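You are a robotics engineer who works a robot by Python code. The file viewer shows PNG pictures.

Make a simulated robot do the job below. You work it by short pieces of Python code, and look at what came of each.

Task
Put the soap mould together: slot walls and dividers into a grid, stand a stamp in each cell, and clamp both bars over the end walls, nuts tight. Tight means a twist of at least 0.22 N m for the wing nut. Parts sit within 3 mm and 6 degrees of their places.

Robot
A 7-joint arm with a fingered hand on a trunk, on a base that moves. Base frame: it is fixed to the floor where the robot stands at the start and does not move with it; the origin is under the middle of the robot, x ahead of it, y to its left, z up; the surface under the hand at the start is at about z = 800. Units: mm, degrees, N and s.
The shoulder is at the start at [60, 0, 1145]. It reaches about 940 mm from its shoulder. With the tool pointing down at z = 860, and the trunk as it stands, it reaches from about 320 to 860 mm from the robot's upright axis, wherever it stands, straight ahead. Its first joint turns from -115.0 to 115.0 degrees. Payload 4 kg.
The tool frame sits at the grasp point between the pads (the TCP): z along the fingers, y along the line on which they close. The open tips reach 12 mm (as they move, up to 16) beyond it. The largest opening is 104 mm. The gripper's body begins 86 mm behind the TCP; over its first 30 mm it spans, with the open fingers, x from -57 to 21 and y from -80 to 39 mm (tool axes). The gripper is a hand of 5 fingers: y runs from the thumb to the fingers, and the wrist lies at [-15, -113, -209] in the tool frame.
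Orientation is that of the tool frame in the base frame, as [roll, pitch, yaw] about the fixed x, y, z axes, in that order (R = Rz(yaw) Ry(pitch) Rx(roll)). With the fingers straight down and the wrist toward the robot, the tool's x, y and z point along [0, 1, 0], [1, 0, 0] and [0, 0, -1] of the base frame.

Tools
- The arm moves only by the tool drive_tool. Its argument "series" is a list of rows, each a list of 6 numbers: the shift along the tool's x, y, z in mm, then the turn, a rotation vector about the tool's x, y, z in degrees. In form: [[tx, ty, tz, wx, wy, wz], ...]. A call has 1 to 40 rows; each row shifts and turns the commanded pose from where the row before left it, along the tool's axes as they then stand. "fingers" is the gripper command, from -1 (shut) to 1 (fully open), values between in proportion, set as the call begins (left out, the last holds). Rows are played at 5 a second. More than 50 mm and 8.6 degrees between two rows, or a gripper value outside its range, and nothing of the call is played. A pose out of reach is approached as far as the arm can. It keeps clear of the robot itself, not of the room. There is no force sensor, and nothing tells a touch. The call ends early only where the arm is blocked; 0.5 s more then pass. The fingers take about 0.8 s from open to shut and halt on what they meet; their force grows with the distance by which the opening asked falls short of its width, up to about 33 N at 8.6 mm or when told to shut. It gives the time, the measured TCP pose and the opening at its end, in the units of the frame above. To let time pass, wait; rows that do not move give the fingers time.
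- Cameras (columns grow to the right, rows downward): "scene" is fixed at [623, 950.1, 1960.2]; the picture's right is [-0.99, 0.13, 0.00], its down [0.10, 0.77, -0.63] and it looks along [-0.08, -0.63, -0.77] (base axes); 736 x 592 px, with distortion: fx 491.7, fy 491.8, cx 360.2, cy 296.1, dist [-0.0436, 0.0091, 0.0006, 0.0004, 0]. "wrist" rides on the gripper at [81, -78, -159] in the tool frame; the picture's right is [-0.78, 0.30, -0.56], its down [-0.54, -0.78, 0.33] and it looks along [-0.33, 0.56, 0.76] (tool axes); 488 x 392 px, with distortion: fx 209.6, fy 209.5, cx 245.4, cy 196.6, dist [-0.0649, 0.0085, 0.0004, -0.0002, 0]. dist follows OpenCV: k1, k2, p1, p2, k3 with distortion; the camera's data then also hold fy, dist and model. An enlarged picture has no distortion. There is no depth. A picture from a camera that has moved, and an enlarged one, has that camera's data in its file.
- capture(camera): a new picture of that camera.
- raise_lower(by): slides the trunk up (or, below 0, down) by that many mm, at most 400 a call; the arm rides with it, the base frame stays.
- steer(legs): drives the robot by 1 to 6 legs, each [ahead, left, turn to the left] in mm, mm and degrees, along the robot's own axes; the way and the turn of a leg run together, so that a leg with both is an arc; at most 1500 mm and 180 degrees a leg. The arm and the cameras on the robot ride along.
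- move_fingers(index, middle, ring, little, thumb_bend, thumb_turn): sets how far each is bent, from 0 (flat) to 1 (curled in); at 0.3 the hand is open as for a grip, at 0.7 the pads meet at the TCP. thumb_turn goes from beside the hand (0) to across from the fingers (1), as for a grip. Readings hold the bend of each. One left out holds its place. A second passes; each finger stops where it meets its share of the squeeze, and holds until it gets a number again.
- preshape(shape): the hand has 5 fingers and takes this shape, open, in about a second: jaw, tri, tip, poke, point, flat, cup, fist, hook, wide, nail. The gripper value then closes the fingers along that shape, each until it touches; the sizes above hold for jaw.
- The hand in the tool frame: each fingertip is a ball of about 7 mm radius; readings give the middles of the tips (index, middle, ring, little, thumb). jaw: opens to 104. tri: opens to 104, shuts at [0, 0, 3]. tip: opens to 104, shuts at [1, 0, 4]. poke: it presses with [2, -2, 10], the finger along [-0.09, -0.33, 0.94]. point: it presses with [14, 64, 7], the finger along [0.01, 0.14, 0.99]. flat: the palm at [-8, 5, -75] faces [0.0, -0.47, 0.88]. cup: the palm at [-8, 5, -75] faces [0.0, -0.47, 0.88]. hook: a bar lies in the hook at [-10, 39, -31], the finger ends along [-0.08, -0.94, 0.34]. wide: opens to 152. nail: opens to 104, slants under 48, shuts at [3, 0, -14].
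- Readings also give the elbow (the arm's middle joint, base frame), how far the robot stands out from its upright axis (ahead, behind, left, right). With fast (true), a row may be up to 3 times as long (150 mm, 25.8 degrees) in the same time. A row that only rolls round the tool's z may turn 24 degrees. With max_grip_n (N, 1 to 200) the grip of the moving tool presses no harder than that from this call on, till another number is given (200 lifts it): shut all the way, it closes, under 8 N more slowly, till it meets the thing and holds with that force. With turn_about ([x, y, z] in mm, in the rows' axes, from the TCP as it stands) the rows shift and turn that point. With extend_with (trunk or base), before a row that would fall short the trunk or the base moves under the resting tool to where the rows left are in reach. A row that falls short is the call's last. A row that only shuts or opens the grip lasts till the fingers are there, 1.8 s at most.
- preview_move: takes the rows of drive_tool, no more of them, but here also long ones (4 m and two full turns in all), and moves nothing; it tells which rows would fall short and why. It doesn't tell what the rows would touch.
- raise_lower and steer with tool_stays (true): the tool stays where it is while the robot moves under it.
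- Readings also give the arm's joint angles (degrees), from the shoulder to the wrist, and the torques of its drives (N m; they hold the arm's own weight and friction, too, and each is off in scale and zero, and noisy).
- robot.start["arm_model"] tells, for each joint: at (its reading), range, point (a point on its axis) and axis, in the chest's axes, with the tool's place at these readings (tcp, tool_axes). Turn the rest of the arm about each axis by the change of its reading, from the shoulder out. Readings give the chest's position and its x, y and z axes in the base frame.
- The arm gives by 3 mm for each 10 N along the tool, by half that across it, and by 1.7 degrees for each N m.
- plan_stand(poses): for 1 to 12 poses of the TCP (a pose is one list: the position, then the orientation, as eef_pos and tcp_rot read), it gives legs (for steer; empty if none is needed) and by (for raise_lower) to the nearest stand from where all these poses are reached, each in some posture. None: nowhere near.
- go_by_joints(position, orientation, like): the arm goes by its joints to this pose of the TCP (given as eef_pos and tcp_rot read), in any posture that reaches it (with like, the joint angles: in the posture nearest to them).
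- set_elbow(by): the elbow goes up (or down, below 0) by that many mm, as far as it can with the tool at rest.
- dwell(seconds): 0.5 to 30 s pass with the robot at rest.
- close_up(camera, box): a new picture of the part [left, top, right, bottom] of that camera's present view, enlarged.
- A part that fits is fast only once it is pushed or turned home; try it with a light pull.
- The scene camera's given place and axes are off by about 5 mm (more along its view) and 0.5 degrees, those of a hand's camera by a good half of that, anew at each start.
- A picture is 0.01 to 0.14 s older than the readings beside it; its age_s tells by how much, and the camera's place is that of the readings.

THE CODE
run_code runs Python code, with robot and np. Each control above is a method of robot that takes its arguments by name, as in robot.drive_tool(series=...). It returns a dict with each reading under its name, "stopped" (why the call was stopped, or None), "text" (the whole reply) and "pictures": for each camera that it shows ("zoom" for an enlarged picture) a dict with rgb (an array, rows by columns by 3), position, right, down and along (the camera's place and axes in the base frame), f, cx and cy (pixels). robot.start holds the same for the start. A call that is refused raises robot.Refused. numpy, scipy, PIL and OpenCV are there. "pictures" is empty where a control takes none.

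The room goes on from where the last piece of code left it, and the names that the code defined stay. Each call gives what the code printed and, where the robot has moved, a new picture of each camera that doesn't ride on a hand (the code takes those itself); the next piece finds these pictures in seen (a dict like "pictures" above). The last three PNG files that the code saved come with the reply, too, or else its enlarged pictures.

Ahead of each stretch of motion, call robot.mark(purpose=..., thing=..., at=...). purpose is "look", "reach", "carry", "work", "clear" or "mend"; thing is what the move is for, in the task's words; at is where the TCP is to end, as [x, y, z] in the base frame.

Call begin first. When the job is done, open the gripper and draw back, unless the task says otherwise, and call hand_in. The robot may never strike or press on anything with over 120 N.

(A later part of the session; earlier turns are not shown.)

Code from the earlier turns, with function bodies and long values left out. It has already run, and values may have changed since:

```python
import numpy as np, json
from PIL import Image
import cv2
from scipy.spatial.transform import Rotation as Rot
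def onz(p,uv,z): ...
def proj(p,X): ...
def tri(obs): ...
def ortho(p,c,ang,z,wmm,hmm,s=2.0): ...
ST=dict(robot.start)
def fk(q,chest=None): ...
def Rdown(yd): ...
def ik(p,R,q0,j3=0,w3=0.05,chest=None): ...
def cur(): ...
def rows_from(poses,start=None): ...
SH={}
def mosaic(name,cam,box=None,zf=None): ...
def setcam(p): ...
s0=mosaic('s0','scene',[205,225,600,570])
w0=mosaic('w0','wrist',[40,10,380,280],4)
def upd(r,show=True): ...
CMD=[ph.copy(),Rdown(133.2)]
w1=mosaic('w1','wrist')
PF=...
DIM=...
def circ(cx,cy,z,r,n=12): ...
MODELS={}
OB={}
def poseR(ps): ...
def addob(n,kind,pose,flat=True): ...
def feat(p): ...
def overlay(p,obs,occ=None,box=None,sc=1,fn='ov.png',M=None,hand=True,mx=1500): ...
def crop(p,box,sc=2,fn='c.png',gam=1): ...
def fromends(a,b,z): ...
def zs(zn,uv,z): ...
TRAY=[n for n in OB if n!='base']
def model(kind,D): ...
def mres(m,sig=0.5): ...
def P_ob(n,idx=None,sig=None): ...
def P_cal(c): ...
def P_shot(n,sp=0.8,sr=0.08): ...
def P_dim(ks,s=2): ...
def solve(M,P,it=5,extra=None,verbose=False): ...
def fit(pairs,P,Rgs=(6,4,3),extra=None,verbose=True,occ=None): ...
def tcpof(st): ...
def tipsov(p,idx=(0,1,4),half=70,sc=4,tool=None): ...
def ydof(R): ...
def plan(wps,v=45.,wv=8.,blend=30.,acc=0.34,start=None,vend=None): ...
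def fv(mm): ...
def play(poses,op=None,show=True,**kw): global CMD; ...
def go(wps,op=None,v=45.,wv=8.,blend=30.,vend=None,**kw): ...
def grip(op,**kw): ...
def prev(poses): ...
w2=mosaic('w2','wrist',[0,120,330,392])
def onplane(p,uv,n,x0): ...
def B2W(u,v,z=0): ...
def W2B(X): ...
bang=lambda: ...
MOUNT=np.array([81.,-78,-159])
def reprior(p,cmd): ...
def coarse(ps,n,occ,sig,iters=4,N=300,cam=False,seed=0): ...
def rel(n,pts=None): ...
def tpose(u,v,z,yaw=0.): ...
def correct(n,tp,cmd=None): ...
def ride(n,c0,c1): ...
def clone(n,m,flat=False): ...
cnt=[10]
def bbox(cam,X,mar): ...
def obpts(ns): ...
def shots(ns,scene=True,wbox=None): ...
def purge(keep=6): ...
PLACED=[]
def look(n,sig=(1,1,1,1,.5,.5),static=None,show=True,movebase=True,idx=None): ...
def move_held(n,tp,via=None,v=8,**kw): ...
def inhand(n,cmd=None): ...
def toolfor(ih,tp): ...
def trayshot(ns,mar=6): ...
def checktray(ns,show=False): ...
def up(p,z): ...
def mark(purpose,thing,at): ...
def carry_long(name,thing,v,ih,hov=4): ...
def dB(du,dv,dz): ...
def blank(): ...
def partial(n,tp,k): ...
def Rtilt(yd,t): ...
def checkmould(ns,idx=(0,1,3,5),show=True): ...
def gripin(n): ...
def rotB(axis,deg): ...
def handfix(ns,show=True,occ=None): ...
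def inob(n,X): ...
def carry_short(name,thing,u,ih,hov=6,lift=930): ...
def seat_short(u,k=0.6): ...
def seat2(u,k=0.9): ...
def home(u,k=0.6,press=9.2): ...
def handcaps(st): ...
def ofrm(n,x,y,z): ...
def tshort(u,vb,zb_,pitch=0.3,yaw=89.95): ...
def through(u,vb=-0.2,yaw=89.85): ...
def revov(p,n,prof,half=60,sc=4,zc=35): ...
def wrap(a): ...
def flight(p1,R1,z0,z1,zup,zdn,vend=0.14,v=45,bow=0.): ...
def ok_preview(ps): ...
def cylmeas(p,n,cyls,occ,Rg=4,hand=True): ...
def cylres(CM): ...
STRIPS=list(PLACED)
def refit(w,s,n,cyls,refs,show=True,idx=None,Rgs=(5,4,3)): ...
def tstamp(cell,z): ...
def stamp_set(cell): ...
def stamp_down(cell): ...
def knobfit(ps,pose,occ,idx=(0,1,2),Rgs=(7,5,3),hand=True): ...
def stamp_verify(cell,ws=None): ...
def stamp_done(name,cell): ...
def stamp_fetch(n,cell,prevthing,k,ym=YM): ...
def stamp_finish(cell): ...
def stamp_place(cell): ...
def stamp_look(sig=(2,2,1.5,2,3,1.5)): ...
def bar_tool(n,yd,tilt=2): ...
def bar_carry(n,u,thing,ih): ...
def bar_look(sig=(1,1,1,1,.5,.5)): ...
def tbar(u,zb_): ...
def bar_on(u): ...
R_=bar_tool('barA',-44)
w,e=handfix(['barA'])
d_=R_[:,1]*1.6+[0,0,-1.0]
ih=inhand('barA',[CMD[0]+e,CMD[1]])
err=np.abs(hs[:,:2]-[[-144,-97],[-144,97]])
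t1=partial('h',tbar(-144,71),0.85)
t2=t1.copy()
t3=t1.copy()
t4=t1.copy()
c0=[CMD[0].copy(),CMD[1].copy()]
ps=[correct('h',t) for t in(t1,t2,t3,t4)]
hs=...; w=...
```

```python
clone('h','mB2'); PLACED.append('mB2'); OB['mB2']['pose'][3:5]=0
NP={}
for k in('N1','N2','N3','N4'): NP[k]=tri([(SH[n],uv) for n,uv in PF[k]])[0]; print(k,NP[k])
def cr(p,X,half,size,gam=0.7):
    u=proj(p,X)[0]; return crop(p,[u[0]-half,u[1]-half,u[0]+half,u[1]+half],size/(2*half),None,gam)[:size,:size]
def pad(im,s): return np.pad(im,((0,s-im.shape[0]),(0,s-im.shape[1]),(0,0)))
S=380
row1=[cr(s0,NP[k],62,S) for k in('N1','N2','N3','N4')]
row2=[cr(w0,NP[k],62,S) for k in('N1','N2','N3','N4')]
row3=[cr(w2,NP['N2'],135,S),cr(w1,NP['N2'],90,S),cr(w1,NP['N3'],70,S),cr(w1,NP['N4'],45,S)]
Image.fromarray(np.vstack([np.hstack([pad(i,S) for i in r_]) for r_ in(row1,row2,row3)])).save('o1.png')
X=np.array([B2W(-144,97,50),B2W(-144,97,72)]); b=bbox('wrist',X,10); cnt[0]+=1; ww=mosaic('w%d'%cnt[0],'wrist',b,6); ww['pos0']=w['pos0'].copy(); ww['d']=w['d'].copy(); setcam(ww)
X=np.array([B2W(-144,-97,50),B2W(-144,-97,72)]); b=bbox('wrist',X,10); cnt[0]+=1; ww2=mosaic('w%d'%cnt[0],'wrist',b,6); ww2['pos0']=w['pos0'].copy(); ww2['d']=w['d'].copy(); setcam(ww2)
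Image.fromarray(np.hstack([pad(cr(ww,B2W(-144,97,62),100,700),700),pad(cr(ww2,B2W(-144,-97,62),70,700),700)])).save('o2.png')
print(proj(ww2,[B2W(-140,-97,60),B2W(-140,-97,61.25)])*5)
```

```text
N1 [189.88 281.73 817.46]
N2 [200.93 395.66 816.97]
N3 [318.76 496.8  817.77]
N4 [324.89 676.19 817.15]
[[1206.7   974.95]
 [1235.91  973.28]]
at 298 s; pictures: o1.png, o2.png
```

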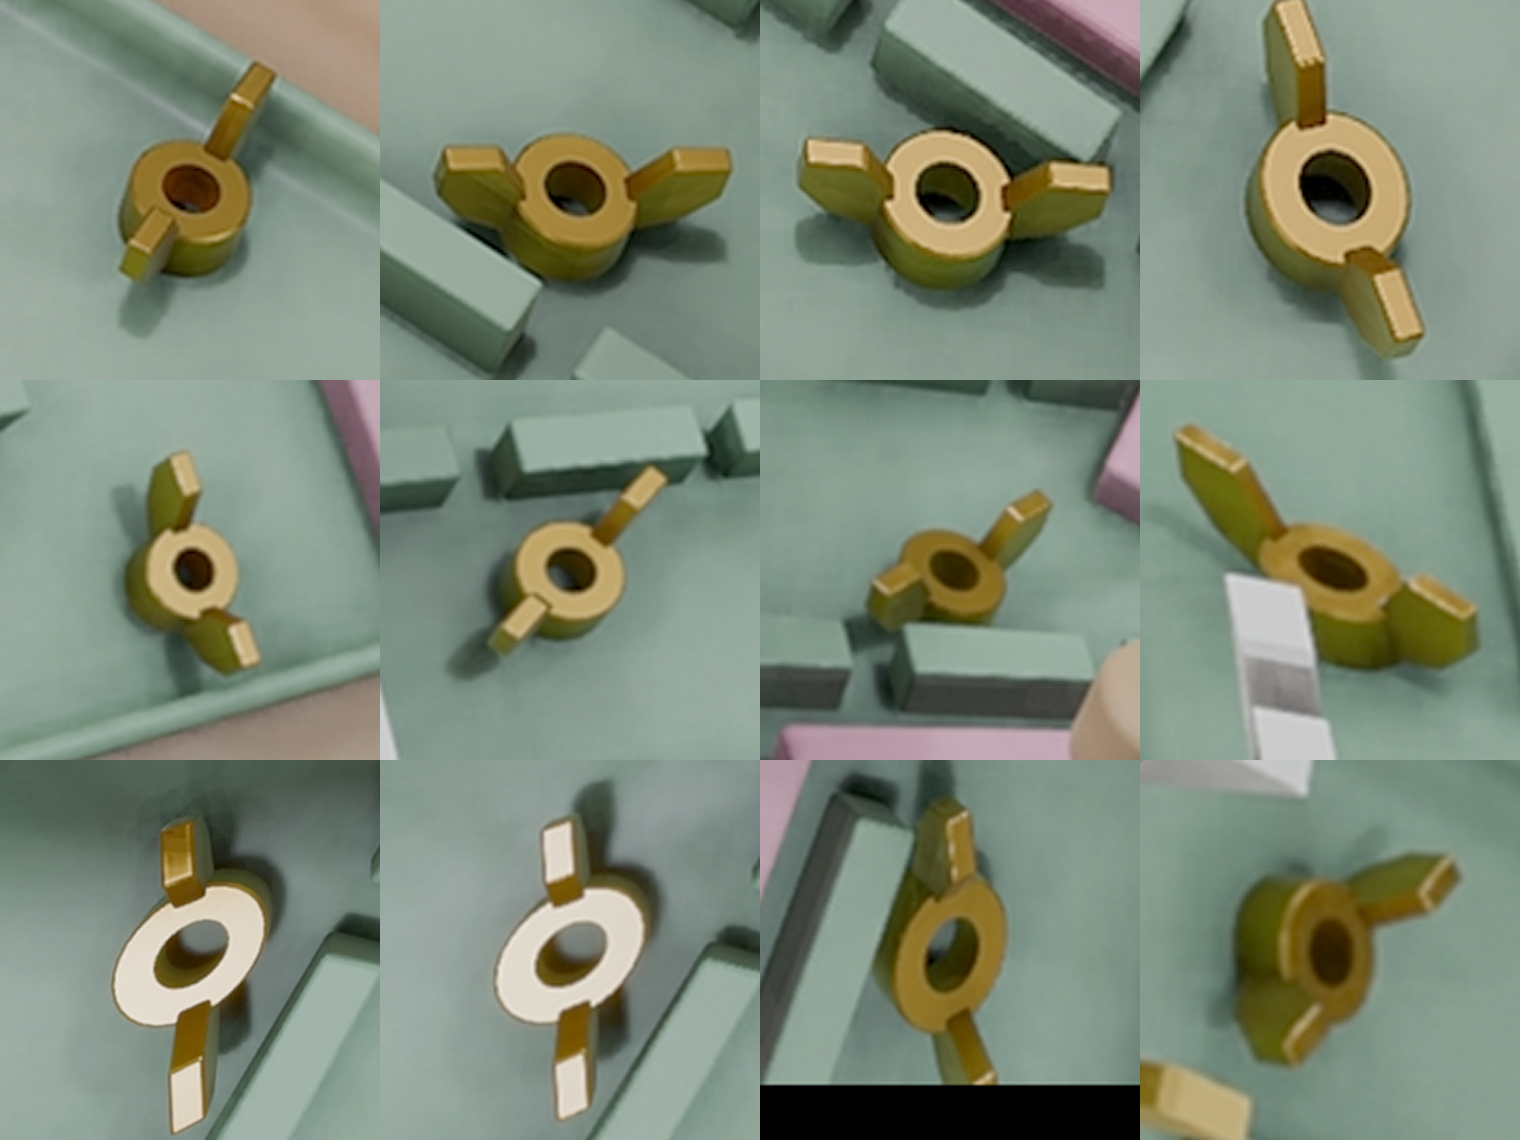

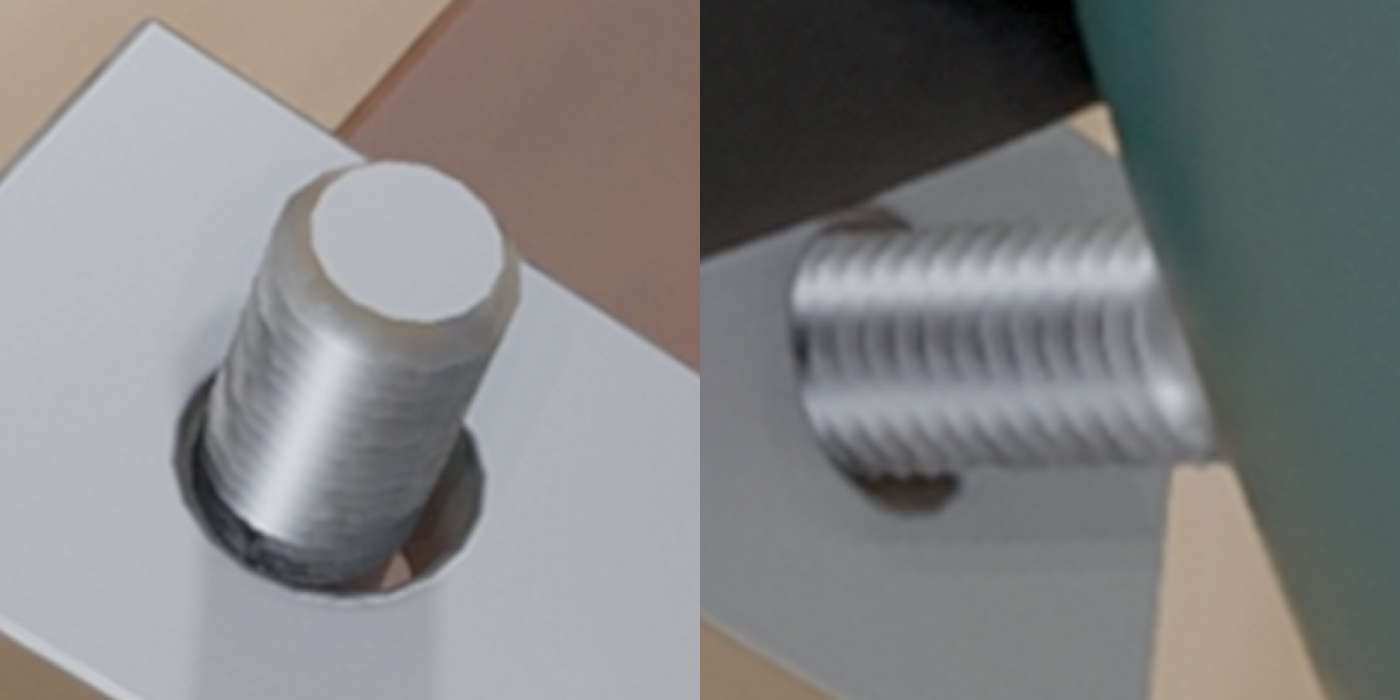

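```python
DIM.update(nr=10.,nh=10.5,ni=4.8,wt=4.,wr0=8.3,wr1=14.5,wr2=22.5,wr3=23.,wh=21.,wz3=15.,wz4=2.)
def nutmodel(D):
    E=circ(0,0,D['nh'],D['nr'],16)+circ(0,0,D['nh'],D['ni'],10)+circ(0,0,0,D['nr'],16); t=D['wt']/2; B=[]
    for sg in(-1,1):
        out=[(D['wr0'],D['nh']),(D['wr1'],D['wh']),(D['wr2'],D['wh']),(D['wr3'],D['wz3']),(D['nr'],D['wz4'])]
        for i in range(4):
            a,b=out[i],out[i+1]
            for y in(-t,t): E.append([[sg*a[0],y,a[1]],[sg*b[0],y,b[1]]])
        for a in out[1:4]: E.append([[sg*a[0],-t,a[1]],[sg*a[0],t,a[1]]])
        for z0 in np.arange(D['wz4']+1,D['wh']-1.01,2):
            z1=min(z0+2,D['wh']); lo=np.interp(z1,[D['nh'],D['wh']],[D['wr0'],D['wr1']]); hi=np.interp(z0,[D['wz4'],D['wz3'],D['wh']],[D['nr'],D['wr3'],D['wr2']-.2])-.2
            B.append([min(sg*lo,sg*hi),max(sg*lo,sg*hi),-t,t,z0,z1])
    for a in np.radians([15,30,45,60,75]): r=D['nr']-.15; B.append([-r*np.cos(a),r*np.cos(a),-r*np.sin(a),r*np.sin(a),0,D['nh']])
    return np.array(E,float),np.array(B,float)
MODELS['nut']=nutmodel
NUTS=['N1','N2','N3','N4']
for k,(a,b) in {'N1':((140,250),(252,85)),'N2':((472-380,158),(702-380,158)),'N3':((835-760,152),(1078-760,178)),'N4':((1297-1140,32),(1397-1140,303))}.items():
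    u=proj(s0,NP[k])[0]; o_=np.array([int(u[0]-62),int(u[1]-62)]); X=onz(s0,[o_+np.array(a)*124/380,o_+np.array(b)*124/380],827.5); d=X[1]-X[0]
    addob(k,'nut',[NP[k][0],NP[k][1],806.6,0,0,np.degrees(np.arctan2(d[1],d[0]))]); print(k,X.mean(0),np.linalg.norm(d),OB[k]['pose'][5]); TRAY.append(k)
NK=['nr','nh','ni','wt','wr0','wr1','wr2','wr3','wh','wz3','wz4']
PR={'s0':NUTS,'w0':['N1','N2','N3'],'w1':['N2','N3','N4'],'w2':['N2']}
M,sd=fit(PR,sum([P_ob(n,[0,1,5]) for n in NUTS],[])+P_dim(NK),Rgs=(5,4,3,3),verbose=False)
print({k:round(float(DIM[k]),2) for k in NK}); [print(n,OB[n]['pose']) for n in NUTS]
def ovn(p,n,half,size,occ=[],hand=True):
    u=proj(p,ofrm(n,0,0,11))[0]; return pad(overlay(p,[n],occ,box=[u[0]-half,u[1]-half,u[0]+half,u[1]+half],sc=size/(2*half),fn=None,hand=hand)[:size,:size],size)
Image.fromarray(np.vstack([np.hstack([ovn(s0,k,58,380) for k in NUTS]),np.hstack([ovn(w2,'N2',135,380),ovn(w0,'N1',55,380),ovn(w0,'N4',60,380),ovn(w1,'N4',45,380)])])).save('o1.png')
ims=[]
for k in NUTS:
    im=ortho(s0,OB[k]['pose'][:2],OB[k]['pose'][5],817,90,90,4.2); c=im.shape[0]//2
    for r_ in(17,24,31): cv2.circle(im,(c,c),int(r_*4.2),(255,0,0),1)
    ims.append(im)
Image.fromarray(np.hstack(ims)).save('o2.png')
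```

```text
N1 [191.55 283.81 827.5 ] 35.656188998877745 -133.7427698877773
N2 [201.31 396.11 827.5 ] 32.1066775489411 172.62486526100437
N3 [319.6  497.15 827.5 ] 31.72007815873186 166.1306169129641
N4 [325.1  676.17 827.5 ] 31.553424989777927 95.92907354117139
{'nr': 8.65, 'nh': 11.19, 'ni': 4.26, 'wt': 3.49, 'wr0': 7.36, 'wr1': 12.21, 'wr2': 19.74, 'wr3': 19.72, 'wh': 19.99, 'wz3': 11.36, 'wz4': -0.06}
N1 [ 189.82  281.71  806.6     0.      0.   -134.2 ]
N2 [201.04 395.88 806.6    0.     0.   172.27]
N3 [319.21 496.75 806.6    0.     0.   166.72]
N4 [324.72 675.98 806.6    0.     0.    95.61]
at 298 s; pictures: o1.png, o2.png
```

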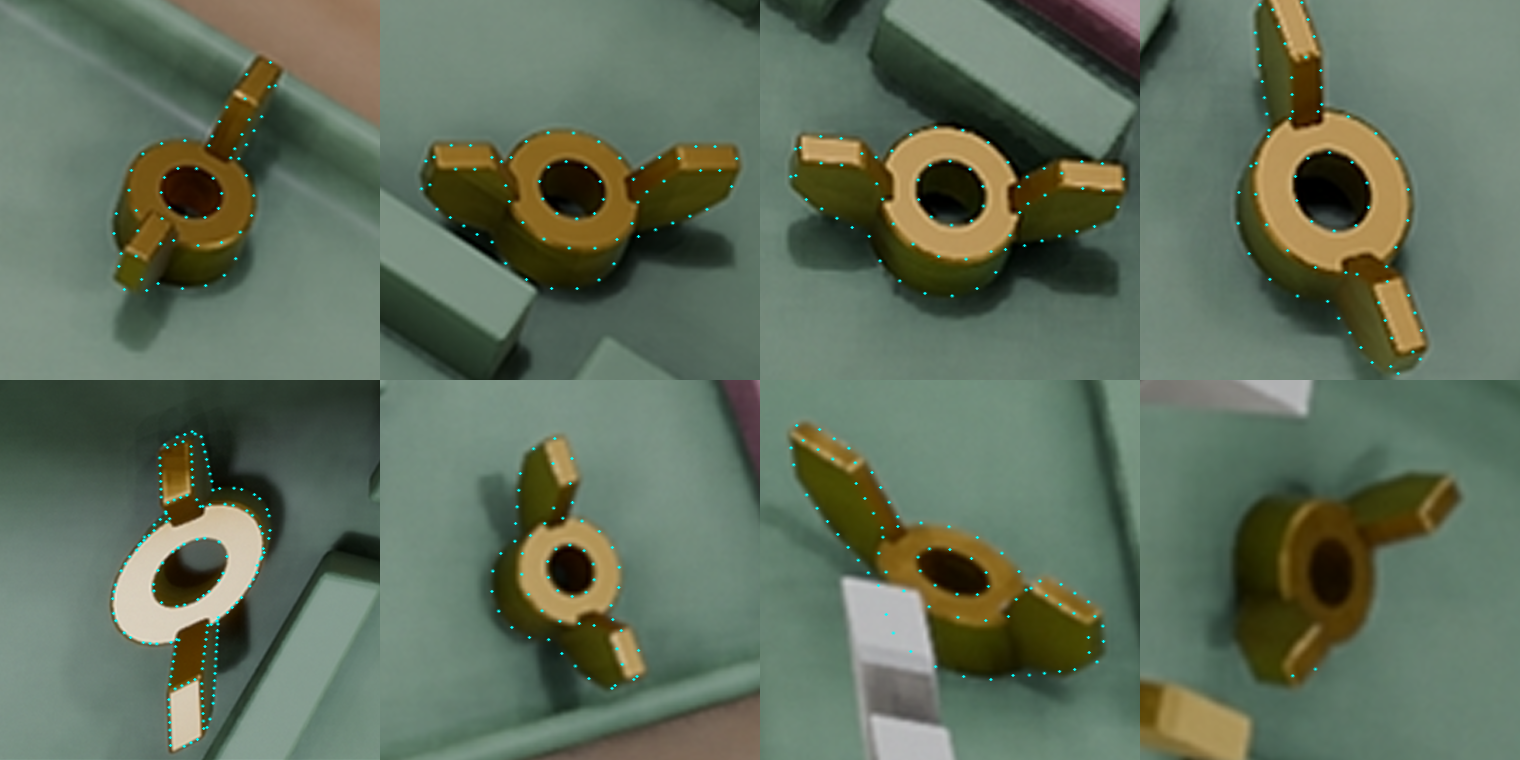

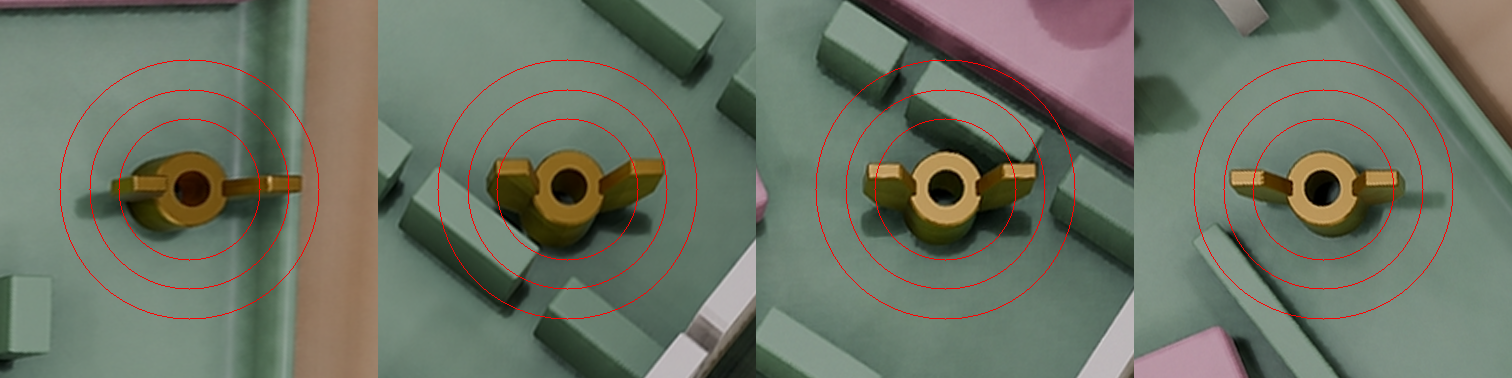

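```python
DIM['wz4']=1.0
def nut_handfix(n):
    w,s=shots([n],wbox=[150,140,300,290]); clone(n,'tmp'); OB['tmp']['flat']=True
    sc=coarse([w],'tmp',[],[2,2,0,0,0,2],iters=3,N=200)
    fit({w['name']:['tmp']},P_ob('tmp',[0,1,5]),Rgs=(4,3),verbose=True,occ={w['name']:[]})
    d=OB['tmp']['pose']-OB[n]['pose']; pos,R=cur(); tcp=w['pos0']-R@MOUNT-d[:3]
    print('nut seen minus known',d[[0,1,5]],'tcp-cmd',tcp-CMD[0],'nut in tool',R.T@(OB[n]['pose'][:3]-tcp))
    Image.fromarray(np.hstack([ovn(w,'tmp',130,520),ovn(s,n,70,520)])).save('o1.png'); return w,s,tcp
o=OB['N4']['pose']; R_=Rtilt(o[5]-90+12,1.5); g=up(o,818.0)-R_[:,1]*0.7
mark('clear','second bar',up(CMD[0],935)); grip(34,show=False)
ps=flight(g,R_,942,905,CMD[0][2]+38,860,vend=0.11); ok_preview(ps); mark('reach','first wing nut',g)
play(ps[:6],show=False) if False else None
play(ps,op=None)
w,s,tcp=nut_handfix('N4')
```

```text
t 304.6 pos [322.0, 676.6, 822.3] rot [178.5, -0.2, 107.7] yd 17.7 open 33.8 stopped None 
 q [-78.6, 78.8, -6.3, 43.3, -39.7, 44.6, 86.5] tau [-0.54, -20.29, -1.28, -7.39, -0.44, -0.17, 0.05] 
 tips [[8.9, 23.8, 4.4], [-9.1, 23.6, 3.2], [-24.5, -6.4, -55.8], [-35.8, -8.3, -62.0], [-0.4, -25.0, 3.0]] bend [0.57, 0.57, 0.95, 0.97, 0.57, 1.0]
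 cmd [324.05 675.77 817.98] meas-cmd [-2.05  0.83  4.32] rot err [0.19 0.06 0.09]
   w112 tmp 62 / 65 med|r| 0.58
nut seen minus known [1.22 0.91 0.35] tcp-cmd [-2.47 -0.59  1.74] nut in tool [-0.24  2.89 13.2 ]
at 305 s; pictures: scene, o1.png
```

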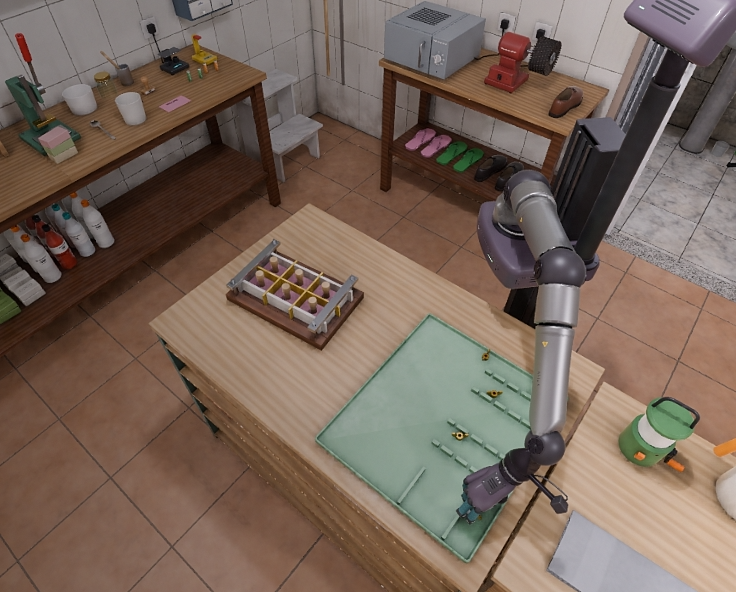

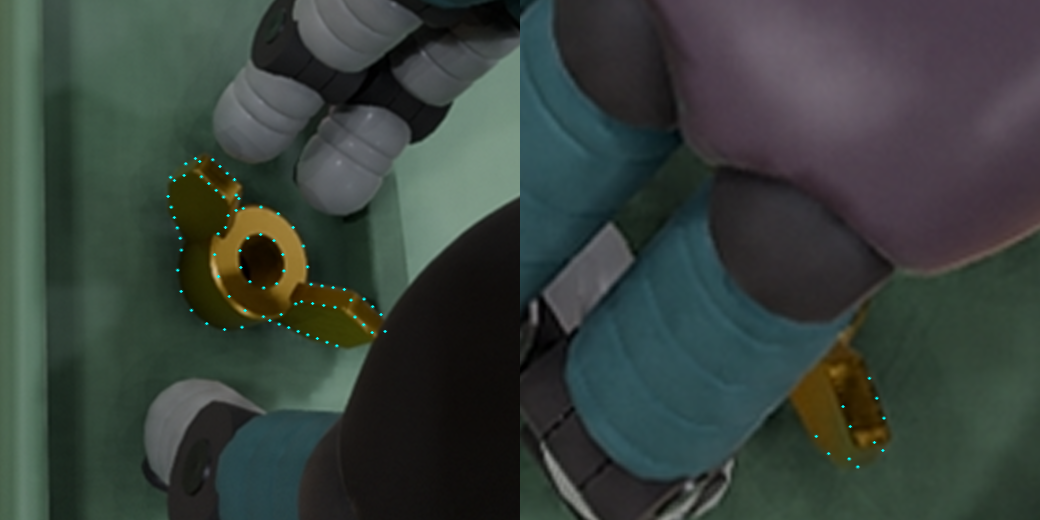

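```python
import inspect
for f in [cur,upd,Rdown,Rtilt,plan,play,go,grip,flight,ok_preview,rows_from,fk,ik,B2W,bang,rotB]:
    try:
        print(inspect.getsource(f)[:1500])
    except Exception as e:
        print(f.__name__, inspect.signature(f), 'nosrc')
w,s,tcp=nut_handfix('N4')
print(tcp,CMD)
```

```text
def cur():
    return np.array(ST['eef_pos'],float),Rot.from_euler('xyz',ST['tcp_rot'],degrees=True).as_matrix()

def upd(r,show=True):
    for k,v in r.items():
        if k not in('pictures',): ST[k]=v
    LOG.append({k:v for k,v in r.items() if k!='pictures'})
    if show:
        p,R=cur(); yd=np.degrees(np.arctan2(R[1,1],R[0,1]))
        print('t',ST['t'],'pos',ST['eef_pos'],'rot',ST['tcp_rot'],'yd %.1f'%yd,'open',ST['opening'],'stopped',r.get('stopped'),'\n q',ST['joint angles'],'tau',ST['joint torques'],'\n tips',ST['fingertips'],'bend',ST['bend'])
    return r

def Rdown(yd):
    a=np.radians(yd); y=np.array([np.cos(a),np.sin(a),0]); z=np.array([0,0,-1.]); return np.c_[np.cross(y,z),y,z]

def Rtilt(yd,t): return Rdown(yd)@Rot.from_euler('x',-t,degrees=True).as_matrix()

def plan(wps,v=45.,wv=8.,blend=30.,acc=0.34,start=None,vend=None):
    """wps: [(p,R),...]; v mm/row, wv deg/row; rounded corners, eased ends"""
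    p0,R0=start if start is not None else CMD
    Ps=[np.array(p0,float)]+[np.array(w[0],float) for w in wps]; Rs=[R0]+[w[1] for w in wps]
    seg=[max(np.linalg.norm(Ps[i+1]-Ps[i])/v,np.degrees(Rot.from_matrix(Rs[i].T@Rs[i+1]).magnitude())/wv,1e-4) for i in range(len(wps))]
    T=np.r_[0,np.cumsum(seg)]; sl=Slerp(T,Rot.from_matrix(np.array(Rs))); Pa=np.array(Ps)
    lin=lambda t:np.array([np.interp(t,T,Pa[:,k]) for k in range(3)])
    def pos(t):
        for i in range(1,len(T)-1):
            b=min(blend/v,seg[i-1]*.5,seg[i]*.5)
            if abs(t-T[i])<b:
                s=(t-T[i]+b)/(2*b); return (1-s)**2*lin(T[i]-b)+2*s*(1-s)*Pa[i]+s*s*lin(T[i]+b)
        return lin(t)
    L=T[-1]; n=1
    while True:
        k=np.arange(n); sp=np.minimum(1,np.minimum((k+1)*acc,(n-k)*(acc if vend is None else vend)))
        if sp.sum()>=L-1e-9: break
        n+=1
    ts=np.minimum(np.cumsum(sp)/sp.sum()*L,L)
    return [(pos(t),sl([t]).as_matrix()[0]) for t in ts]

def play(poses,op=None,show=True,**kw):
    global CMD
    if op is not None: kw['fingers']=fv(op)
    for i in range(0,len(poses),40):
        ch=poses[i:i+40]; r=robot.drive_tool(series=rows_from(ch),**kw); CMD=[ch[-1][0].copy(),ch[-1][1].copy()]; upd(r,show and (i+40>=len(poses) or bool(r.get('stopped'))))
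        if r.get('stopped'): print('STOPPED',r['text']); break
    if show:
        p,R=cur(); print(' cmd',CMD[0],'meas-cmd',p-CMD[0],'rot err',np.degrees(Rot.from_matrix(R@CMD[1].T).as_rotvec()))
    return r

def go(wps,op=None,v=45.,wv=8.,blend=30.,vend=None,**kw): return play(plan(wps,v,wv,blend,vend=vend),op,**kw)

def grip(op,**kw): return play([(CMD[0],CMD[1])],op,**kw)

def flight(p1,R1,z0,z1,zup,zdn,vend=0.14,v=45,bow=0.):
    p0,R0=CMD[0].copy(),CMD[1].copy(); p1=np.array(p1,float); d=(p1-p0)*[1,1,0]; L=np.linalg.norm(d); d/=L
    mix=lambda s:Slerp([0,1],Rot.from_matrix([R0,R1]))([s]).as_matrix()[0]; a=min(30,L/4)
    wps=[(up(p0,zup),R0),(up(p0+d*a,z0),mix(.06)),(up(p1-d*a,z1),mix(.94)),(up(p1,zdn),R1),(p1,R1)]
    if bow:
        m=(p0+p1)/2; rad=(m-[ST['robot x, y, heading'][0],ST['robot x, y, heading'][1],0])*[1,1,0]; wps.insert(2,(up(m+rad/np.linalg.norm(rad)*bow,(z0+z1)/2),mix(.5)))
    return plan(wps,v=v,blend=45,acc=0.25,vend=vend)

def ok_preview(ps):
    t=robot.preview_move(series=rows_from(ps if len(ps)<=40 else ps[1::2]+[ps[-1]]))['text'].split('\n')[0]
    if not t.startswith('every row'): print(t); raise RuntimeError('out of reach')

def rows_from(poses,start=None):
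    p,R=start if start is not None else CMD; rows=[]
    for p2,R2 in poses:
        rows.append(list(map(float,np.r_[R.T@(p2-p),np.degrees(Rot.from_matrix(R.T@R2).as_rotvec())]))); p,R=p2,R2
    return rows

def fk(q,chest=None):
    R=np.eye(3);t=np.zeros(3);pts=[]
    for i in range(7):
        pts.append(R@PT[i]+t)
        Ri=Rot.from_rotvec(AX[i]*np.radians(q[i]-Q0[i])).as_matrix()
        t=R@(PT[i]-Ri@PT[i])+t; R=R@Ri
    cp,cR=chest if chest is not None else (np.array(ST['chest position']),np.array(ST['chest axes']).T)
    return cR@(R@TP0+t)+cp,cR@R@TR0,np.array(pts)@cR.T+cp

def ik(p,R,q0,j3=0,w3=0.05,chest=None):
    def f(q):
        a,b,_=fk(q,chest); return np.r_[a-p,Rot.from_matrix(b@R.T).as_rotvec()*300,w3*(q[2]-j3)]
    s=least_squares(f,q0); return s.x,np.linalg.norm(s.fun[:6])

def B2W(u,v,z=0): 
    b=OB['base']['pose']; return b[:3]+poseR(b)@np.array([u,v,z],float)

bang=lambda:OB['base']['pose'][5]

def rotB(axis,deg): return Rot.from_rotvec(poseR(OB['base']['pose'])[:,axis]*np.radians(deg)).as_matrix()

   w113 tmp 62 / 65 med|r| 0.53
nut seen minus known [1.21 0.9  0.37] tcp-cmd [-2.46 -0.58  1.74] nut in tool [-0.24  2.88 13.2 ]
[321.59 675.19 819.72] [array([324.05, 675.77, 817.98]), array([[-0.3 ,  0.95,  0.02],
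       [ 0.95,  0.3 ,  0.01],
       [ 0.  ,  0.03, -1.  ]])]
at 305 s; pictures: o1.png
```

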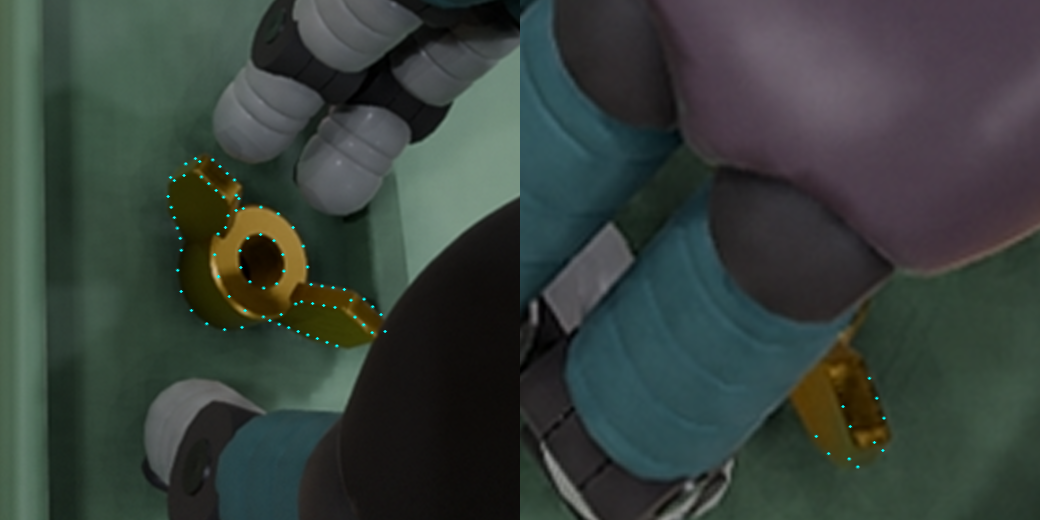

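```python
p=CMD[0]+CMD[1][:,1]*1.8+[0,0,-1.0]
r=play([((CMD[0]*2+p)/3,CMD[1]),((CMD[0]+2*p)/3,CMD[1]),(p,CMD[1])],op=22)
w,s,tcp=nut_handfix('N4'); print(tcp)
```

```text
t 306.0 pos [323.8, 677.2, 819.0] rot [178.5, -0.2, 107.7] yd 17.7 open 19.5 stopped None 
 q [-78.3, 79.4, -6.2, 42.3, -39.6, 44.8, 86.0] tau [0.14, -20.07, -0.82, -7.67, -0.31, -0.03, 0.0] 
 tips [[8.4, 17.3, 3.2], [-9.1, 17.4, 3.8], [-24.5, -6.4, -55.8], [-36.3, -8.0, -62.0], [0.3, -18.6, 2.6]] bend [0.61, 0.61, 0.95, 0.96, 0.63, 1.0]
 cmd [325.77 676.32 817.03] meas-cmd [-1.97  0.88  1.97] rot err [0.19 0.06 0.09]
   w114 tmp 51 / 57 med|r| 0.50
nut seen minus known [ 1.76  0.22 -0.16] tcp-cmd [-2.46  0.28  0.89] nut in tool [-1.05  0.87 11.34]
[323.31 676.59 817.92]
at 306 s; pictures: scene, o1.png
```

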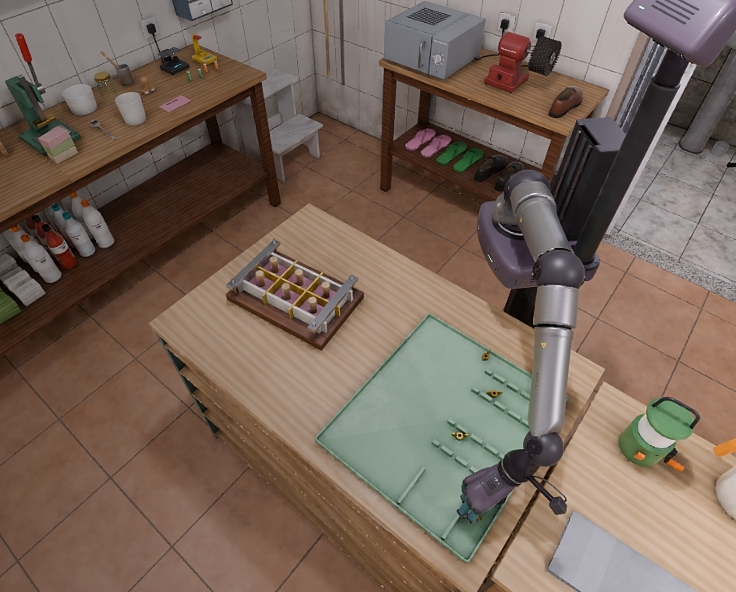

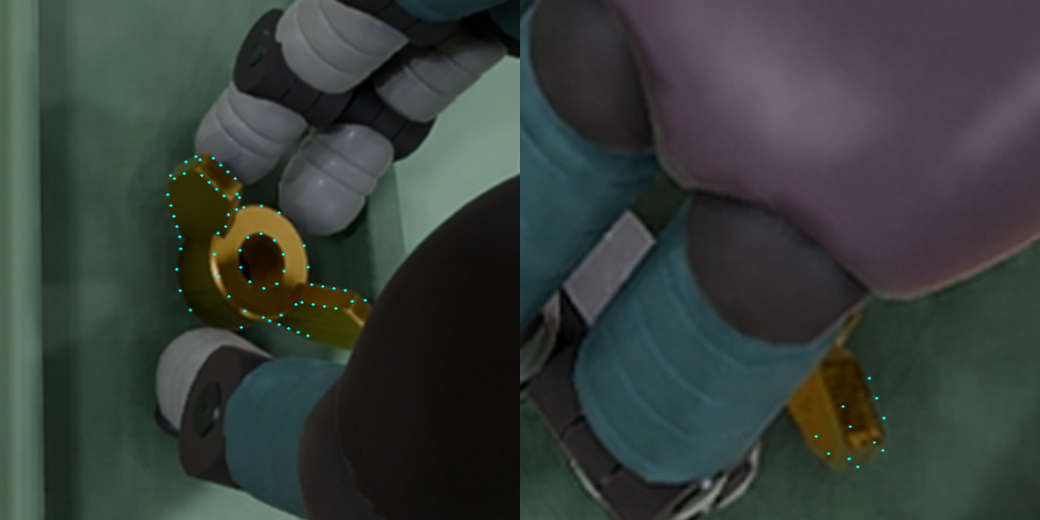

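```python
r=grip(0,max_grip_n=12)
w,s,tcp=nut_handfix('N4'); print(tcp)
```

```text
t 307.5 pos [323.9, 677.3, 818.6] rot [178.5, -0.2, 107.7] yd 17.7 open 8.4 stopped None 
 q [-78.3, 79.4, -6.2, 42.2, -39.6, 44.8, 86.0] tau [-0.21, -20.47, -1.1, -7.24, -0.39, -0.02, 0.02] 
 tips [[8.5, 11.4, 3.9], [-8.6, 12.9, 5.2], [-25.4, -7.5, -61.9], [-36.0, -7.6, -67.1], [-0.9, -12.0, 2.9]] bend [0.67, 0.66, 0.99, 1.0, 0.67, 1.0]
 cmd [325.77 676.32 817.03] meas-cmd [-1.87  0.98  1.57] rot err [0.19 0.06 0.09]
   w115 tmp 36 / 38 med|r| 0.52
nut seen minus known [2.26 0.71 0.04] tcp-cmd [-2.89 -0.16  0.71] nut in tool [-0.76  1.41 11.18]
[322.88 676.16 817.74]
at 308 s; pictures: scene, o1.png
```

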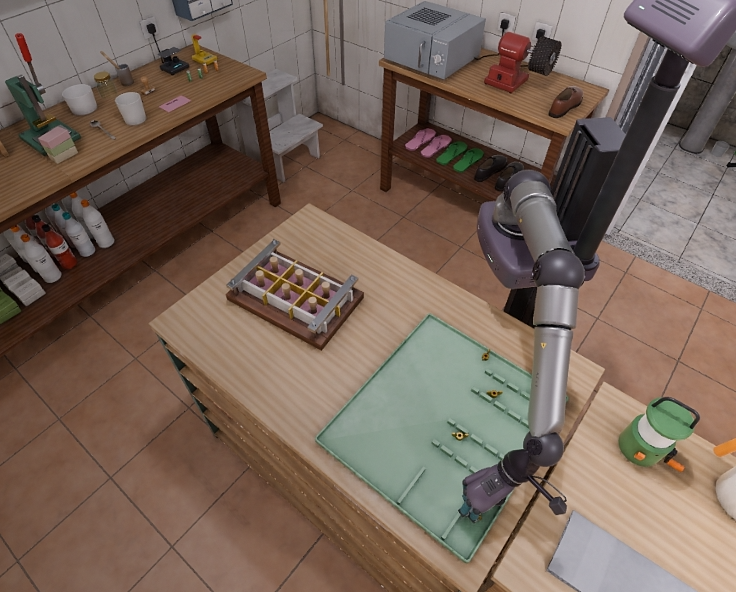

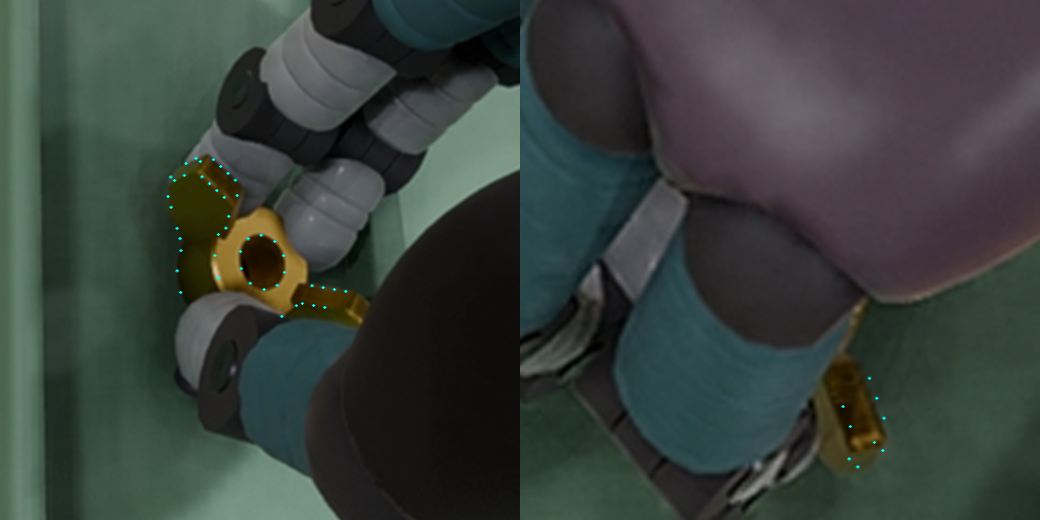

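```python
clone('N4','h'); OB['h']['flat']=False
pos,R=cur()
IH=(R.T@(OB['N4']['pose'][:3]-tcp), R.T@poseR(OB['N4']['pose']))
print(IH)
S1=B2W(-144,97,70); print(S1)
R1=Rdown(110); p1=S1+[0,0,10]-R1@IH[0]
ps=flight(p1,R1,z0=885,z1=962,zup=850,zdn=945)
print(len(ps)); ok_preview(ps)
q=np.array(ST['joint angles'])
for p_,R_ in ps[::3]+[ps[-1]]:
    q,e=ik(p_,R_,q,j3=-6); print(p_.round(0),q.round(0),round(e,1))
for yd in range(110,-131,-30):
    q,e=ik(p1-[0,0,15],Rdown(yd),q,j3=-6); print(yd,q.round(0),round(e,1))
```

```text
(array([-0.76,  1.41, 11.18]), array([[ 0.98,  0.21,  0.  ],
       [ 0.21, -0.98,  0.03],
       [ 0.01, -0.02, -1.  ]]))
[649.33 166.94 900.17]
20
[326. 676. 828.] [-78.  79.  -6.  42. -39.  46.  85.] 0.0
[359. 624. 890.] [-73.  62.  -6.  65. -43.  31.  77.] 0.0
[430. 512. 908.] [-58.  50.  -6.  86.  -6.   6.  14.] 0.0
[501. 400. 927.] [-39.  47.  -6.  89.  67.  25. -89.] 0.0
[571. 288. 946.] [ -22.   51.   -6.   77.   54.   51. -104.] 0.0
[631. 195. 960.] [ -11.   60.   -6.   56.   44.   75. -113.] 0.0
[649. 165. 928.] [  -8.   68.   -6.   46.   42.   81. -117.] 0.0
[649. 165. 921.] [  -8.   68.   -6.   46.   42.   80. -118.] 0.0
110 [  -8.   70.   -6.   46.   42.   79. -118.] 0.0
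80 [  -8.   60.   -6.   66.   52.   56. -106.] 0.0
50 [-11.  53.  -6.  81.  63.  32. -92.] 0.0
20 [-17.  49.  -6.  89.  57.   9. -59.] 0.0
-10 [-24.  50.  -6.  88. -54.  17.  80.] 0.0
-40 [-28.  54.  -6.  79. -47.  41. 100.] 0.0
-70 [-29.  62.  -6.  63. -35.  65. 114.] 0.0
-100 [-27.  72.  -6.  41. -24.  89. 129.] 0.0
-130 [-22.  92.  -6.   0. -13. 120. 147.] 0.7
at 308 s; pictures: scene
```

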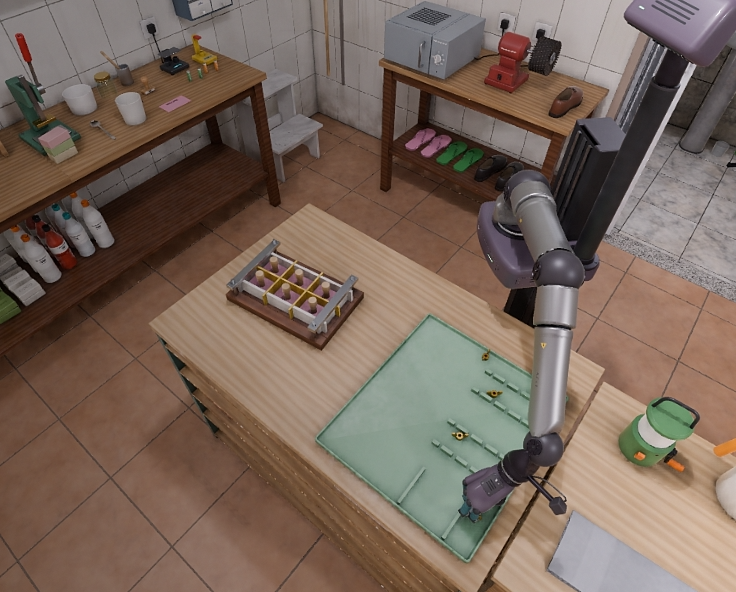

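```python
mark('carry','first wing nut',p1-[0,0,13])
r=play(ps)
def sethand(n,IH):
    pos,R=cur(); OB[n]['pose'][:3]=pos+R@IH[0]; OB[n]['pose'][3:]=Rot.from_matrix(R@IH[1]).as_euler('xyz',degrees=True)
sethand('h',IH); print(OB['h']['pose'])
w=mosaic('wn1','wrist',[130,110,330,310]); reprior(w,CMD)
s=mosaic('sn1','scene',bbox('scene',np.array([S1+[30,30,-60],S1+[-30,-30,60]]),5))
Image.fromarray(np.hstack([ovn(w,'h',200,700),ovn(s,'h',100,700)])).save('o1.png')
```

```text
t 312.1 pos [648.2, 167.7, 922.3] rot [179.8, -0.2, -159.7] yd 110.3 open 7.7 stopped None 
 q [16.7, 85.6, 76.6, 46.1, -40.0, 80.1, -87.6] tau [0.14, -18.91, 3.85, -1.56, 0.58, -0.12, 0.02] 
 tips [[8.5, 11.4, 3.9], [-8.8, 11.9, 3.9], [-25.4, -4.0, -65.4], [-36.7, -5.8, -70.0], [-0.9, -12.0, 2.9]] bend [0.67, 0.66, 1.0, 1.0, 0.67, 1.0]
 cmd [649.1  165.35 921.35] meas-cmd [-0.9   2.35  0.95] rot err [0.12 0.26 0.3 ]
[ 648.38  169.31  911.12    1.27    0.27 -171.78]
at 312 s; pictures: scene, o1.png
```

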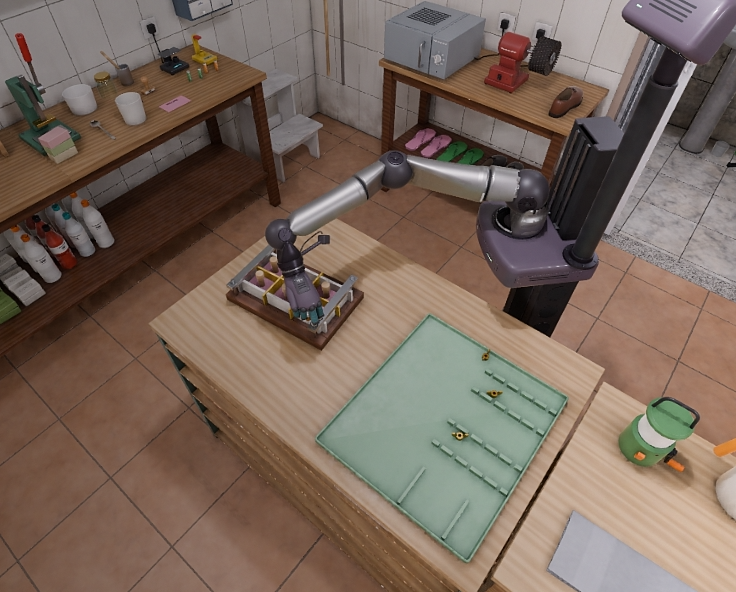

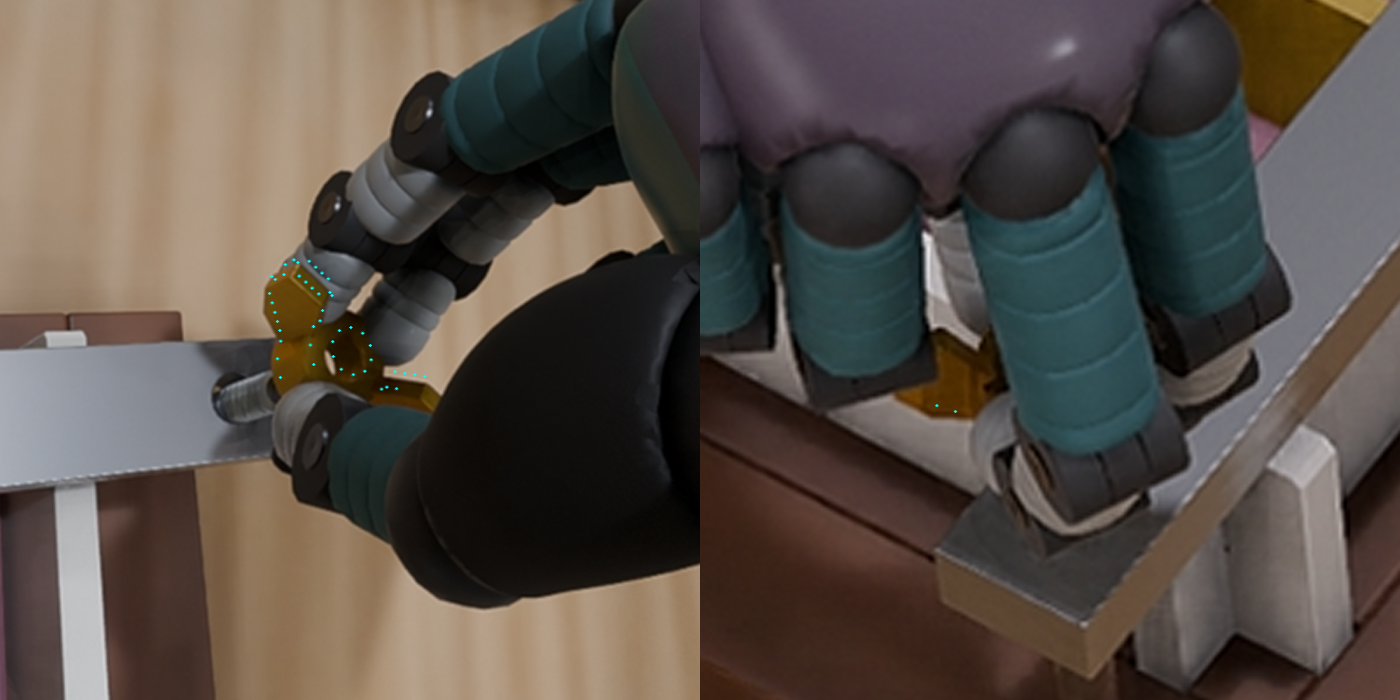

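```python
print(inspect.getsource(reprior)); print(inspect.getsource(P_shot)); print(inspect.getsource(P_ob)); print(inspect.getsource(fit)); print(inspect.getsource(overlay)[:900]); print(PLACED, STRIPS)
def nutmeas(show=True,cz=True,idx=None,sig=[1.5,1.5,1.5,4,4,5],scene=False,box=None):
    cnt[0]+=1
    w=mosaic('w%d'%cnt[0],'wrist',box or [0,40,330,392]); reprior(w,CMD)
    occ=['base']+PLACED+['h']
    refs=['base']+STRIPS+['mB1','mB2']
    fit({w['name']:refs},P_shot(w['name'],1.5,0.15),Rgs=(8,5,3),verbose=False,occ={w['name']:occ})
    if cz: coarse([w],'h',[],sig,iters=3,N=200)
    fit({w['name']:['h']},P_ob('h',idx,[1,1,0.7,5,5,8]),Rgs=(4,3),verbose=True,occ={w['name']:[]})
    o=OB['h']['pose']; print('cam d',w['d'],'nut in base',W2B(o[:3]),'angles',o[3:])
    if show: Image.fromarray(np.hstack([overlay(w,refs+['h'],occ,sc=0.7,fn=None)[:700],pad(ovn(w,'h',100,700),700)]) if False else ovn(w,'h',110,800)).save('o1.png')
    return w
w=nutmeas()
overlay(w,['base']+PLACED+['h'],['base']+PLACED+['h'],sc=1,fn='o2.png');
```

```text
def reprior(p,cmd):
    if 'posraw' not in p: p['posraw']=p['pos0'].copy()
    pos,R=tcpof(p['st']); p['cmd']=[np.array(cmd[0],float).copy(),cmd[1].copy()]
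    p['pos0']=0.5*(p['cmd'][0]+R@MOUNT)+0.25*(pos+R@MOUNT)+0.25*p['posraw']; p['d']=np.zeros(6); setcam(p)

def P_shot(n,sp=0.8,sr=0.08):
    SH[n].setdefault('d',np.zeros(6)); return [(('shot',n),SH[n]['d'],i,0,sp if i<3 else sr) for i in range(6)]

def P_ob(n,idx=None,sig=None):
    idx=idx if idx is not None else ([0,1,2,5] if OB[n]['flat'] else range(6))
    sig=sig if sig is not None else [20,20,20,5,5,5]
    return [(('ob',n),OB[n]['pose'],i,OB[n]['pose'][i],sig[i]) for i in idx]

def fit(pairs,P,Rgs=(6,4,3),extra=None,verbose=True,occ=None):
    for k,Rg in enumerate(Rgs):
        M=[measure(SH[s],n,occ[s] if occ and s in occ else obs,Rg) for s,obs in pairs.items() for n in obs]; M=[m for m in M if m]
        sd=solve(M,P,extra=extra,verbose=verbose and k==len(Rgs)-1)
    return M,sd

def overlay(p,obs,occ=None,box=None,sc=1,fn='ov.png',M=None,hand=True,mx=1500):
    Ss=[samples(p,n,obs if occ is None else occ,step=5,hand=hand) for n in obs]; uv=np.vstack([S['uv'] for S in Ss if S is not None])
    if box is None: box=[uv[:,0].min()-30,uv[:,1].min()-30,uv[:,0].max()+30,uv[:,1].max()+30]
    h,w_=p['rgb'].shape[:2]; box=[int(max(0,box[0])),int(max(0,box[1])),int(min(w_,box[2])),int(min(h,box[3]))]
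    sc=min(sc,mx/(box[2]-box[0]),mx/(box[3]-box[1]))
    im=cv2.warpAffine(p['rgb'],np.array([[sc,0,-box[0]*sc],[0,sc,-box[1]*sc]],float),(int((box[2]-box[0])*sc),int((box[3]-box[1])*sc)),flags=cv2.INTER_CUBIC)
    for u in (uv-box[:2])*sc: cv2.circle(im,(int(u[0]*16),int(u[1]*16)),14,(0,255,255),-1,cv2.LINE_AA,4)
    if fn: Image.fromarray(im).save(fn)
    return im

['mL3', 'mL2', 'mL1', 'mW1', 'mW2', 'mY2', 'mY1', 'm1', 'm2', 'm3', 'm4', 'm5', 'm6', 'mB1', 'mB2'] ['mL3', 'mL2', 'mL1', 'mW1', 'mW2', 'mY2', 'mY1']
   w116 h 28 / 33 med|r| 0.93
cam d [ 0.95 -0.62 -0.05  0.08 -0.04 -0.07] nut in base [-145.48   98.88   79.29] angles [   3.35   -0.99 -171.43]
at 312 s; pictures: o1.png, o2.png
```

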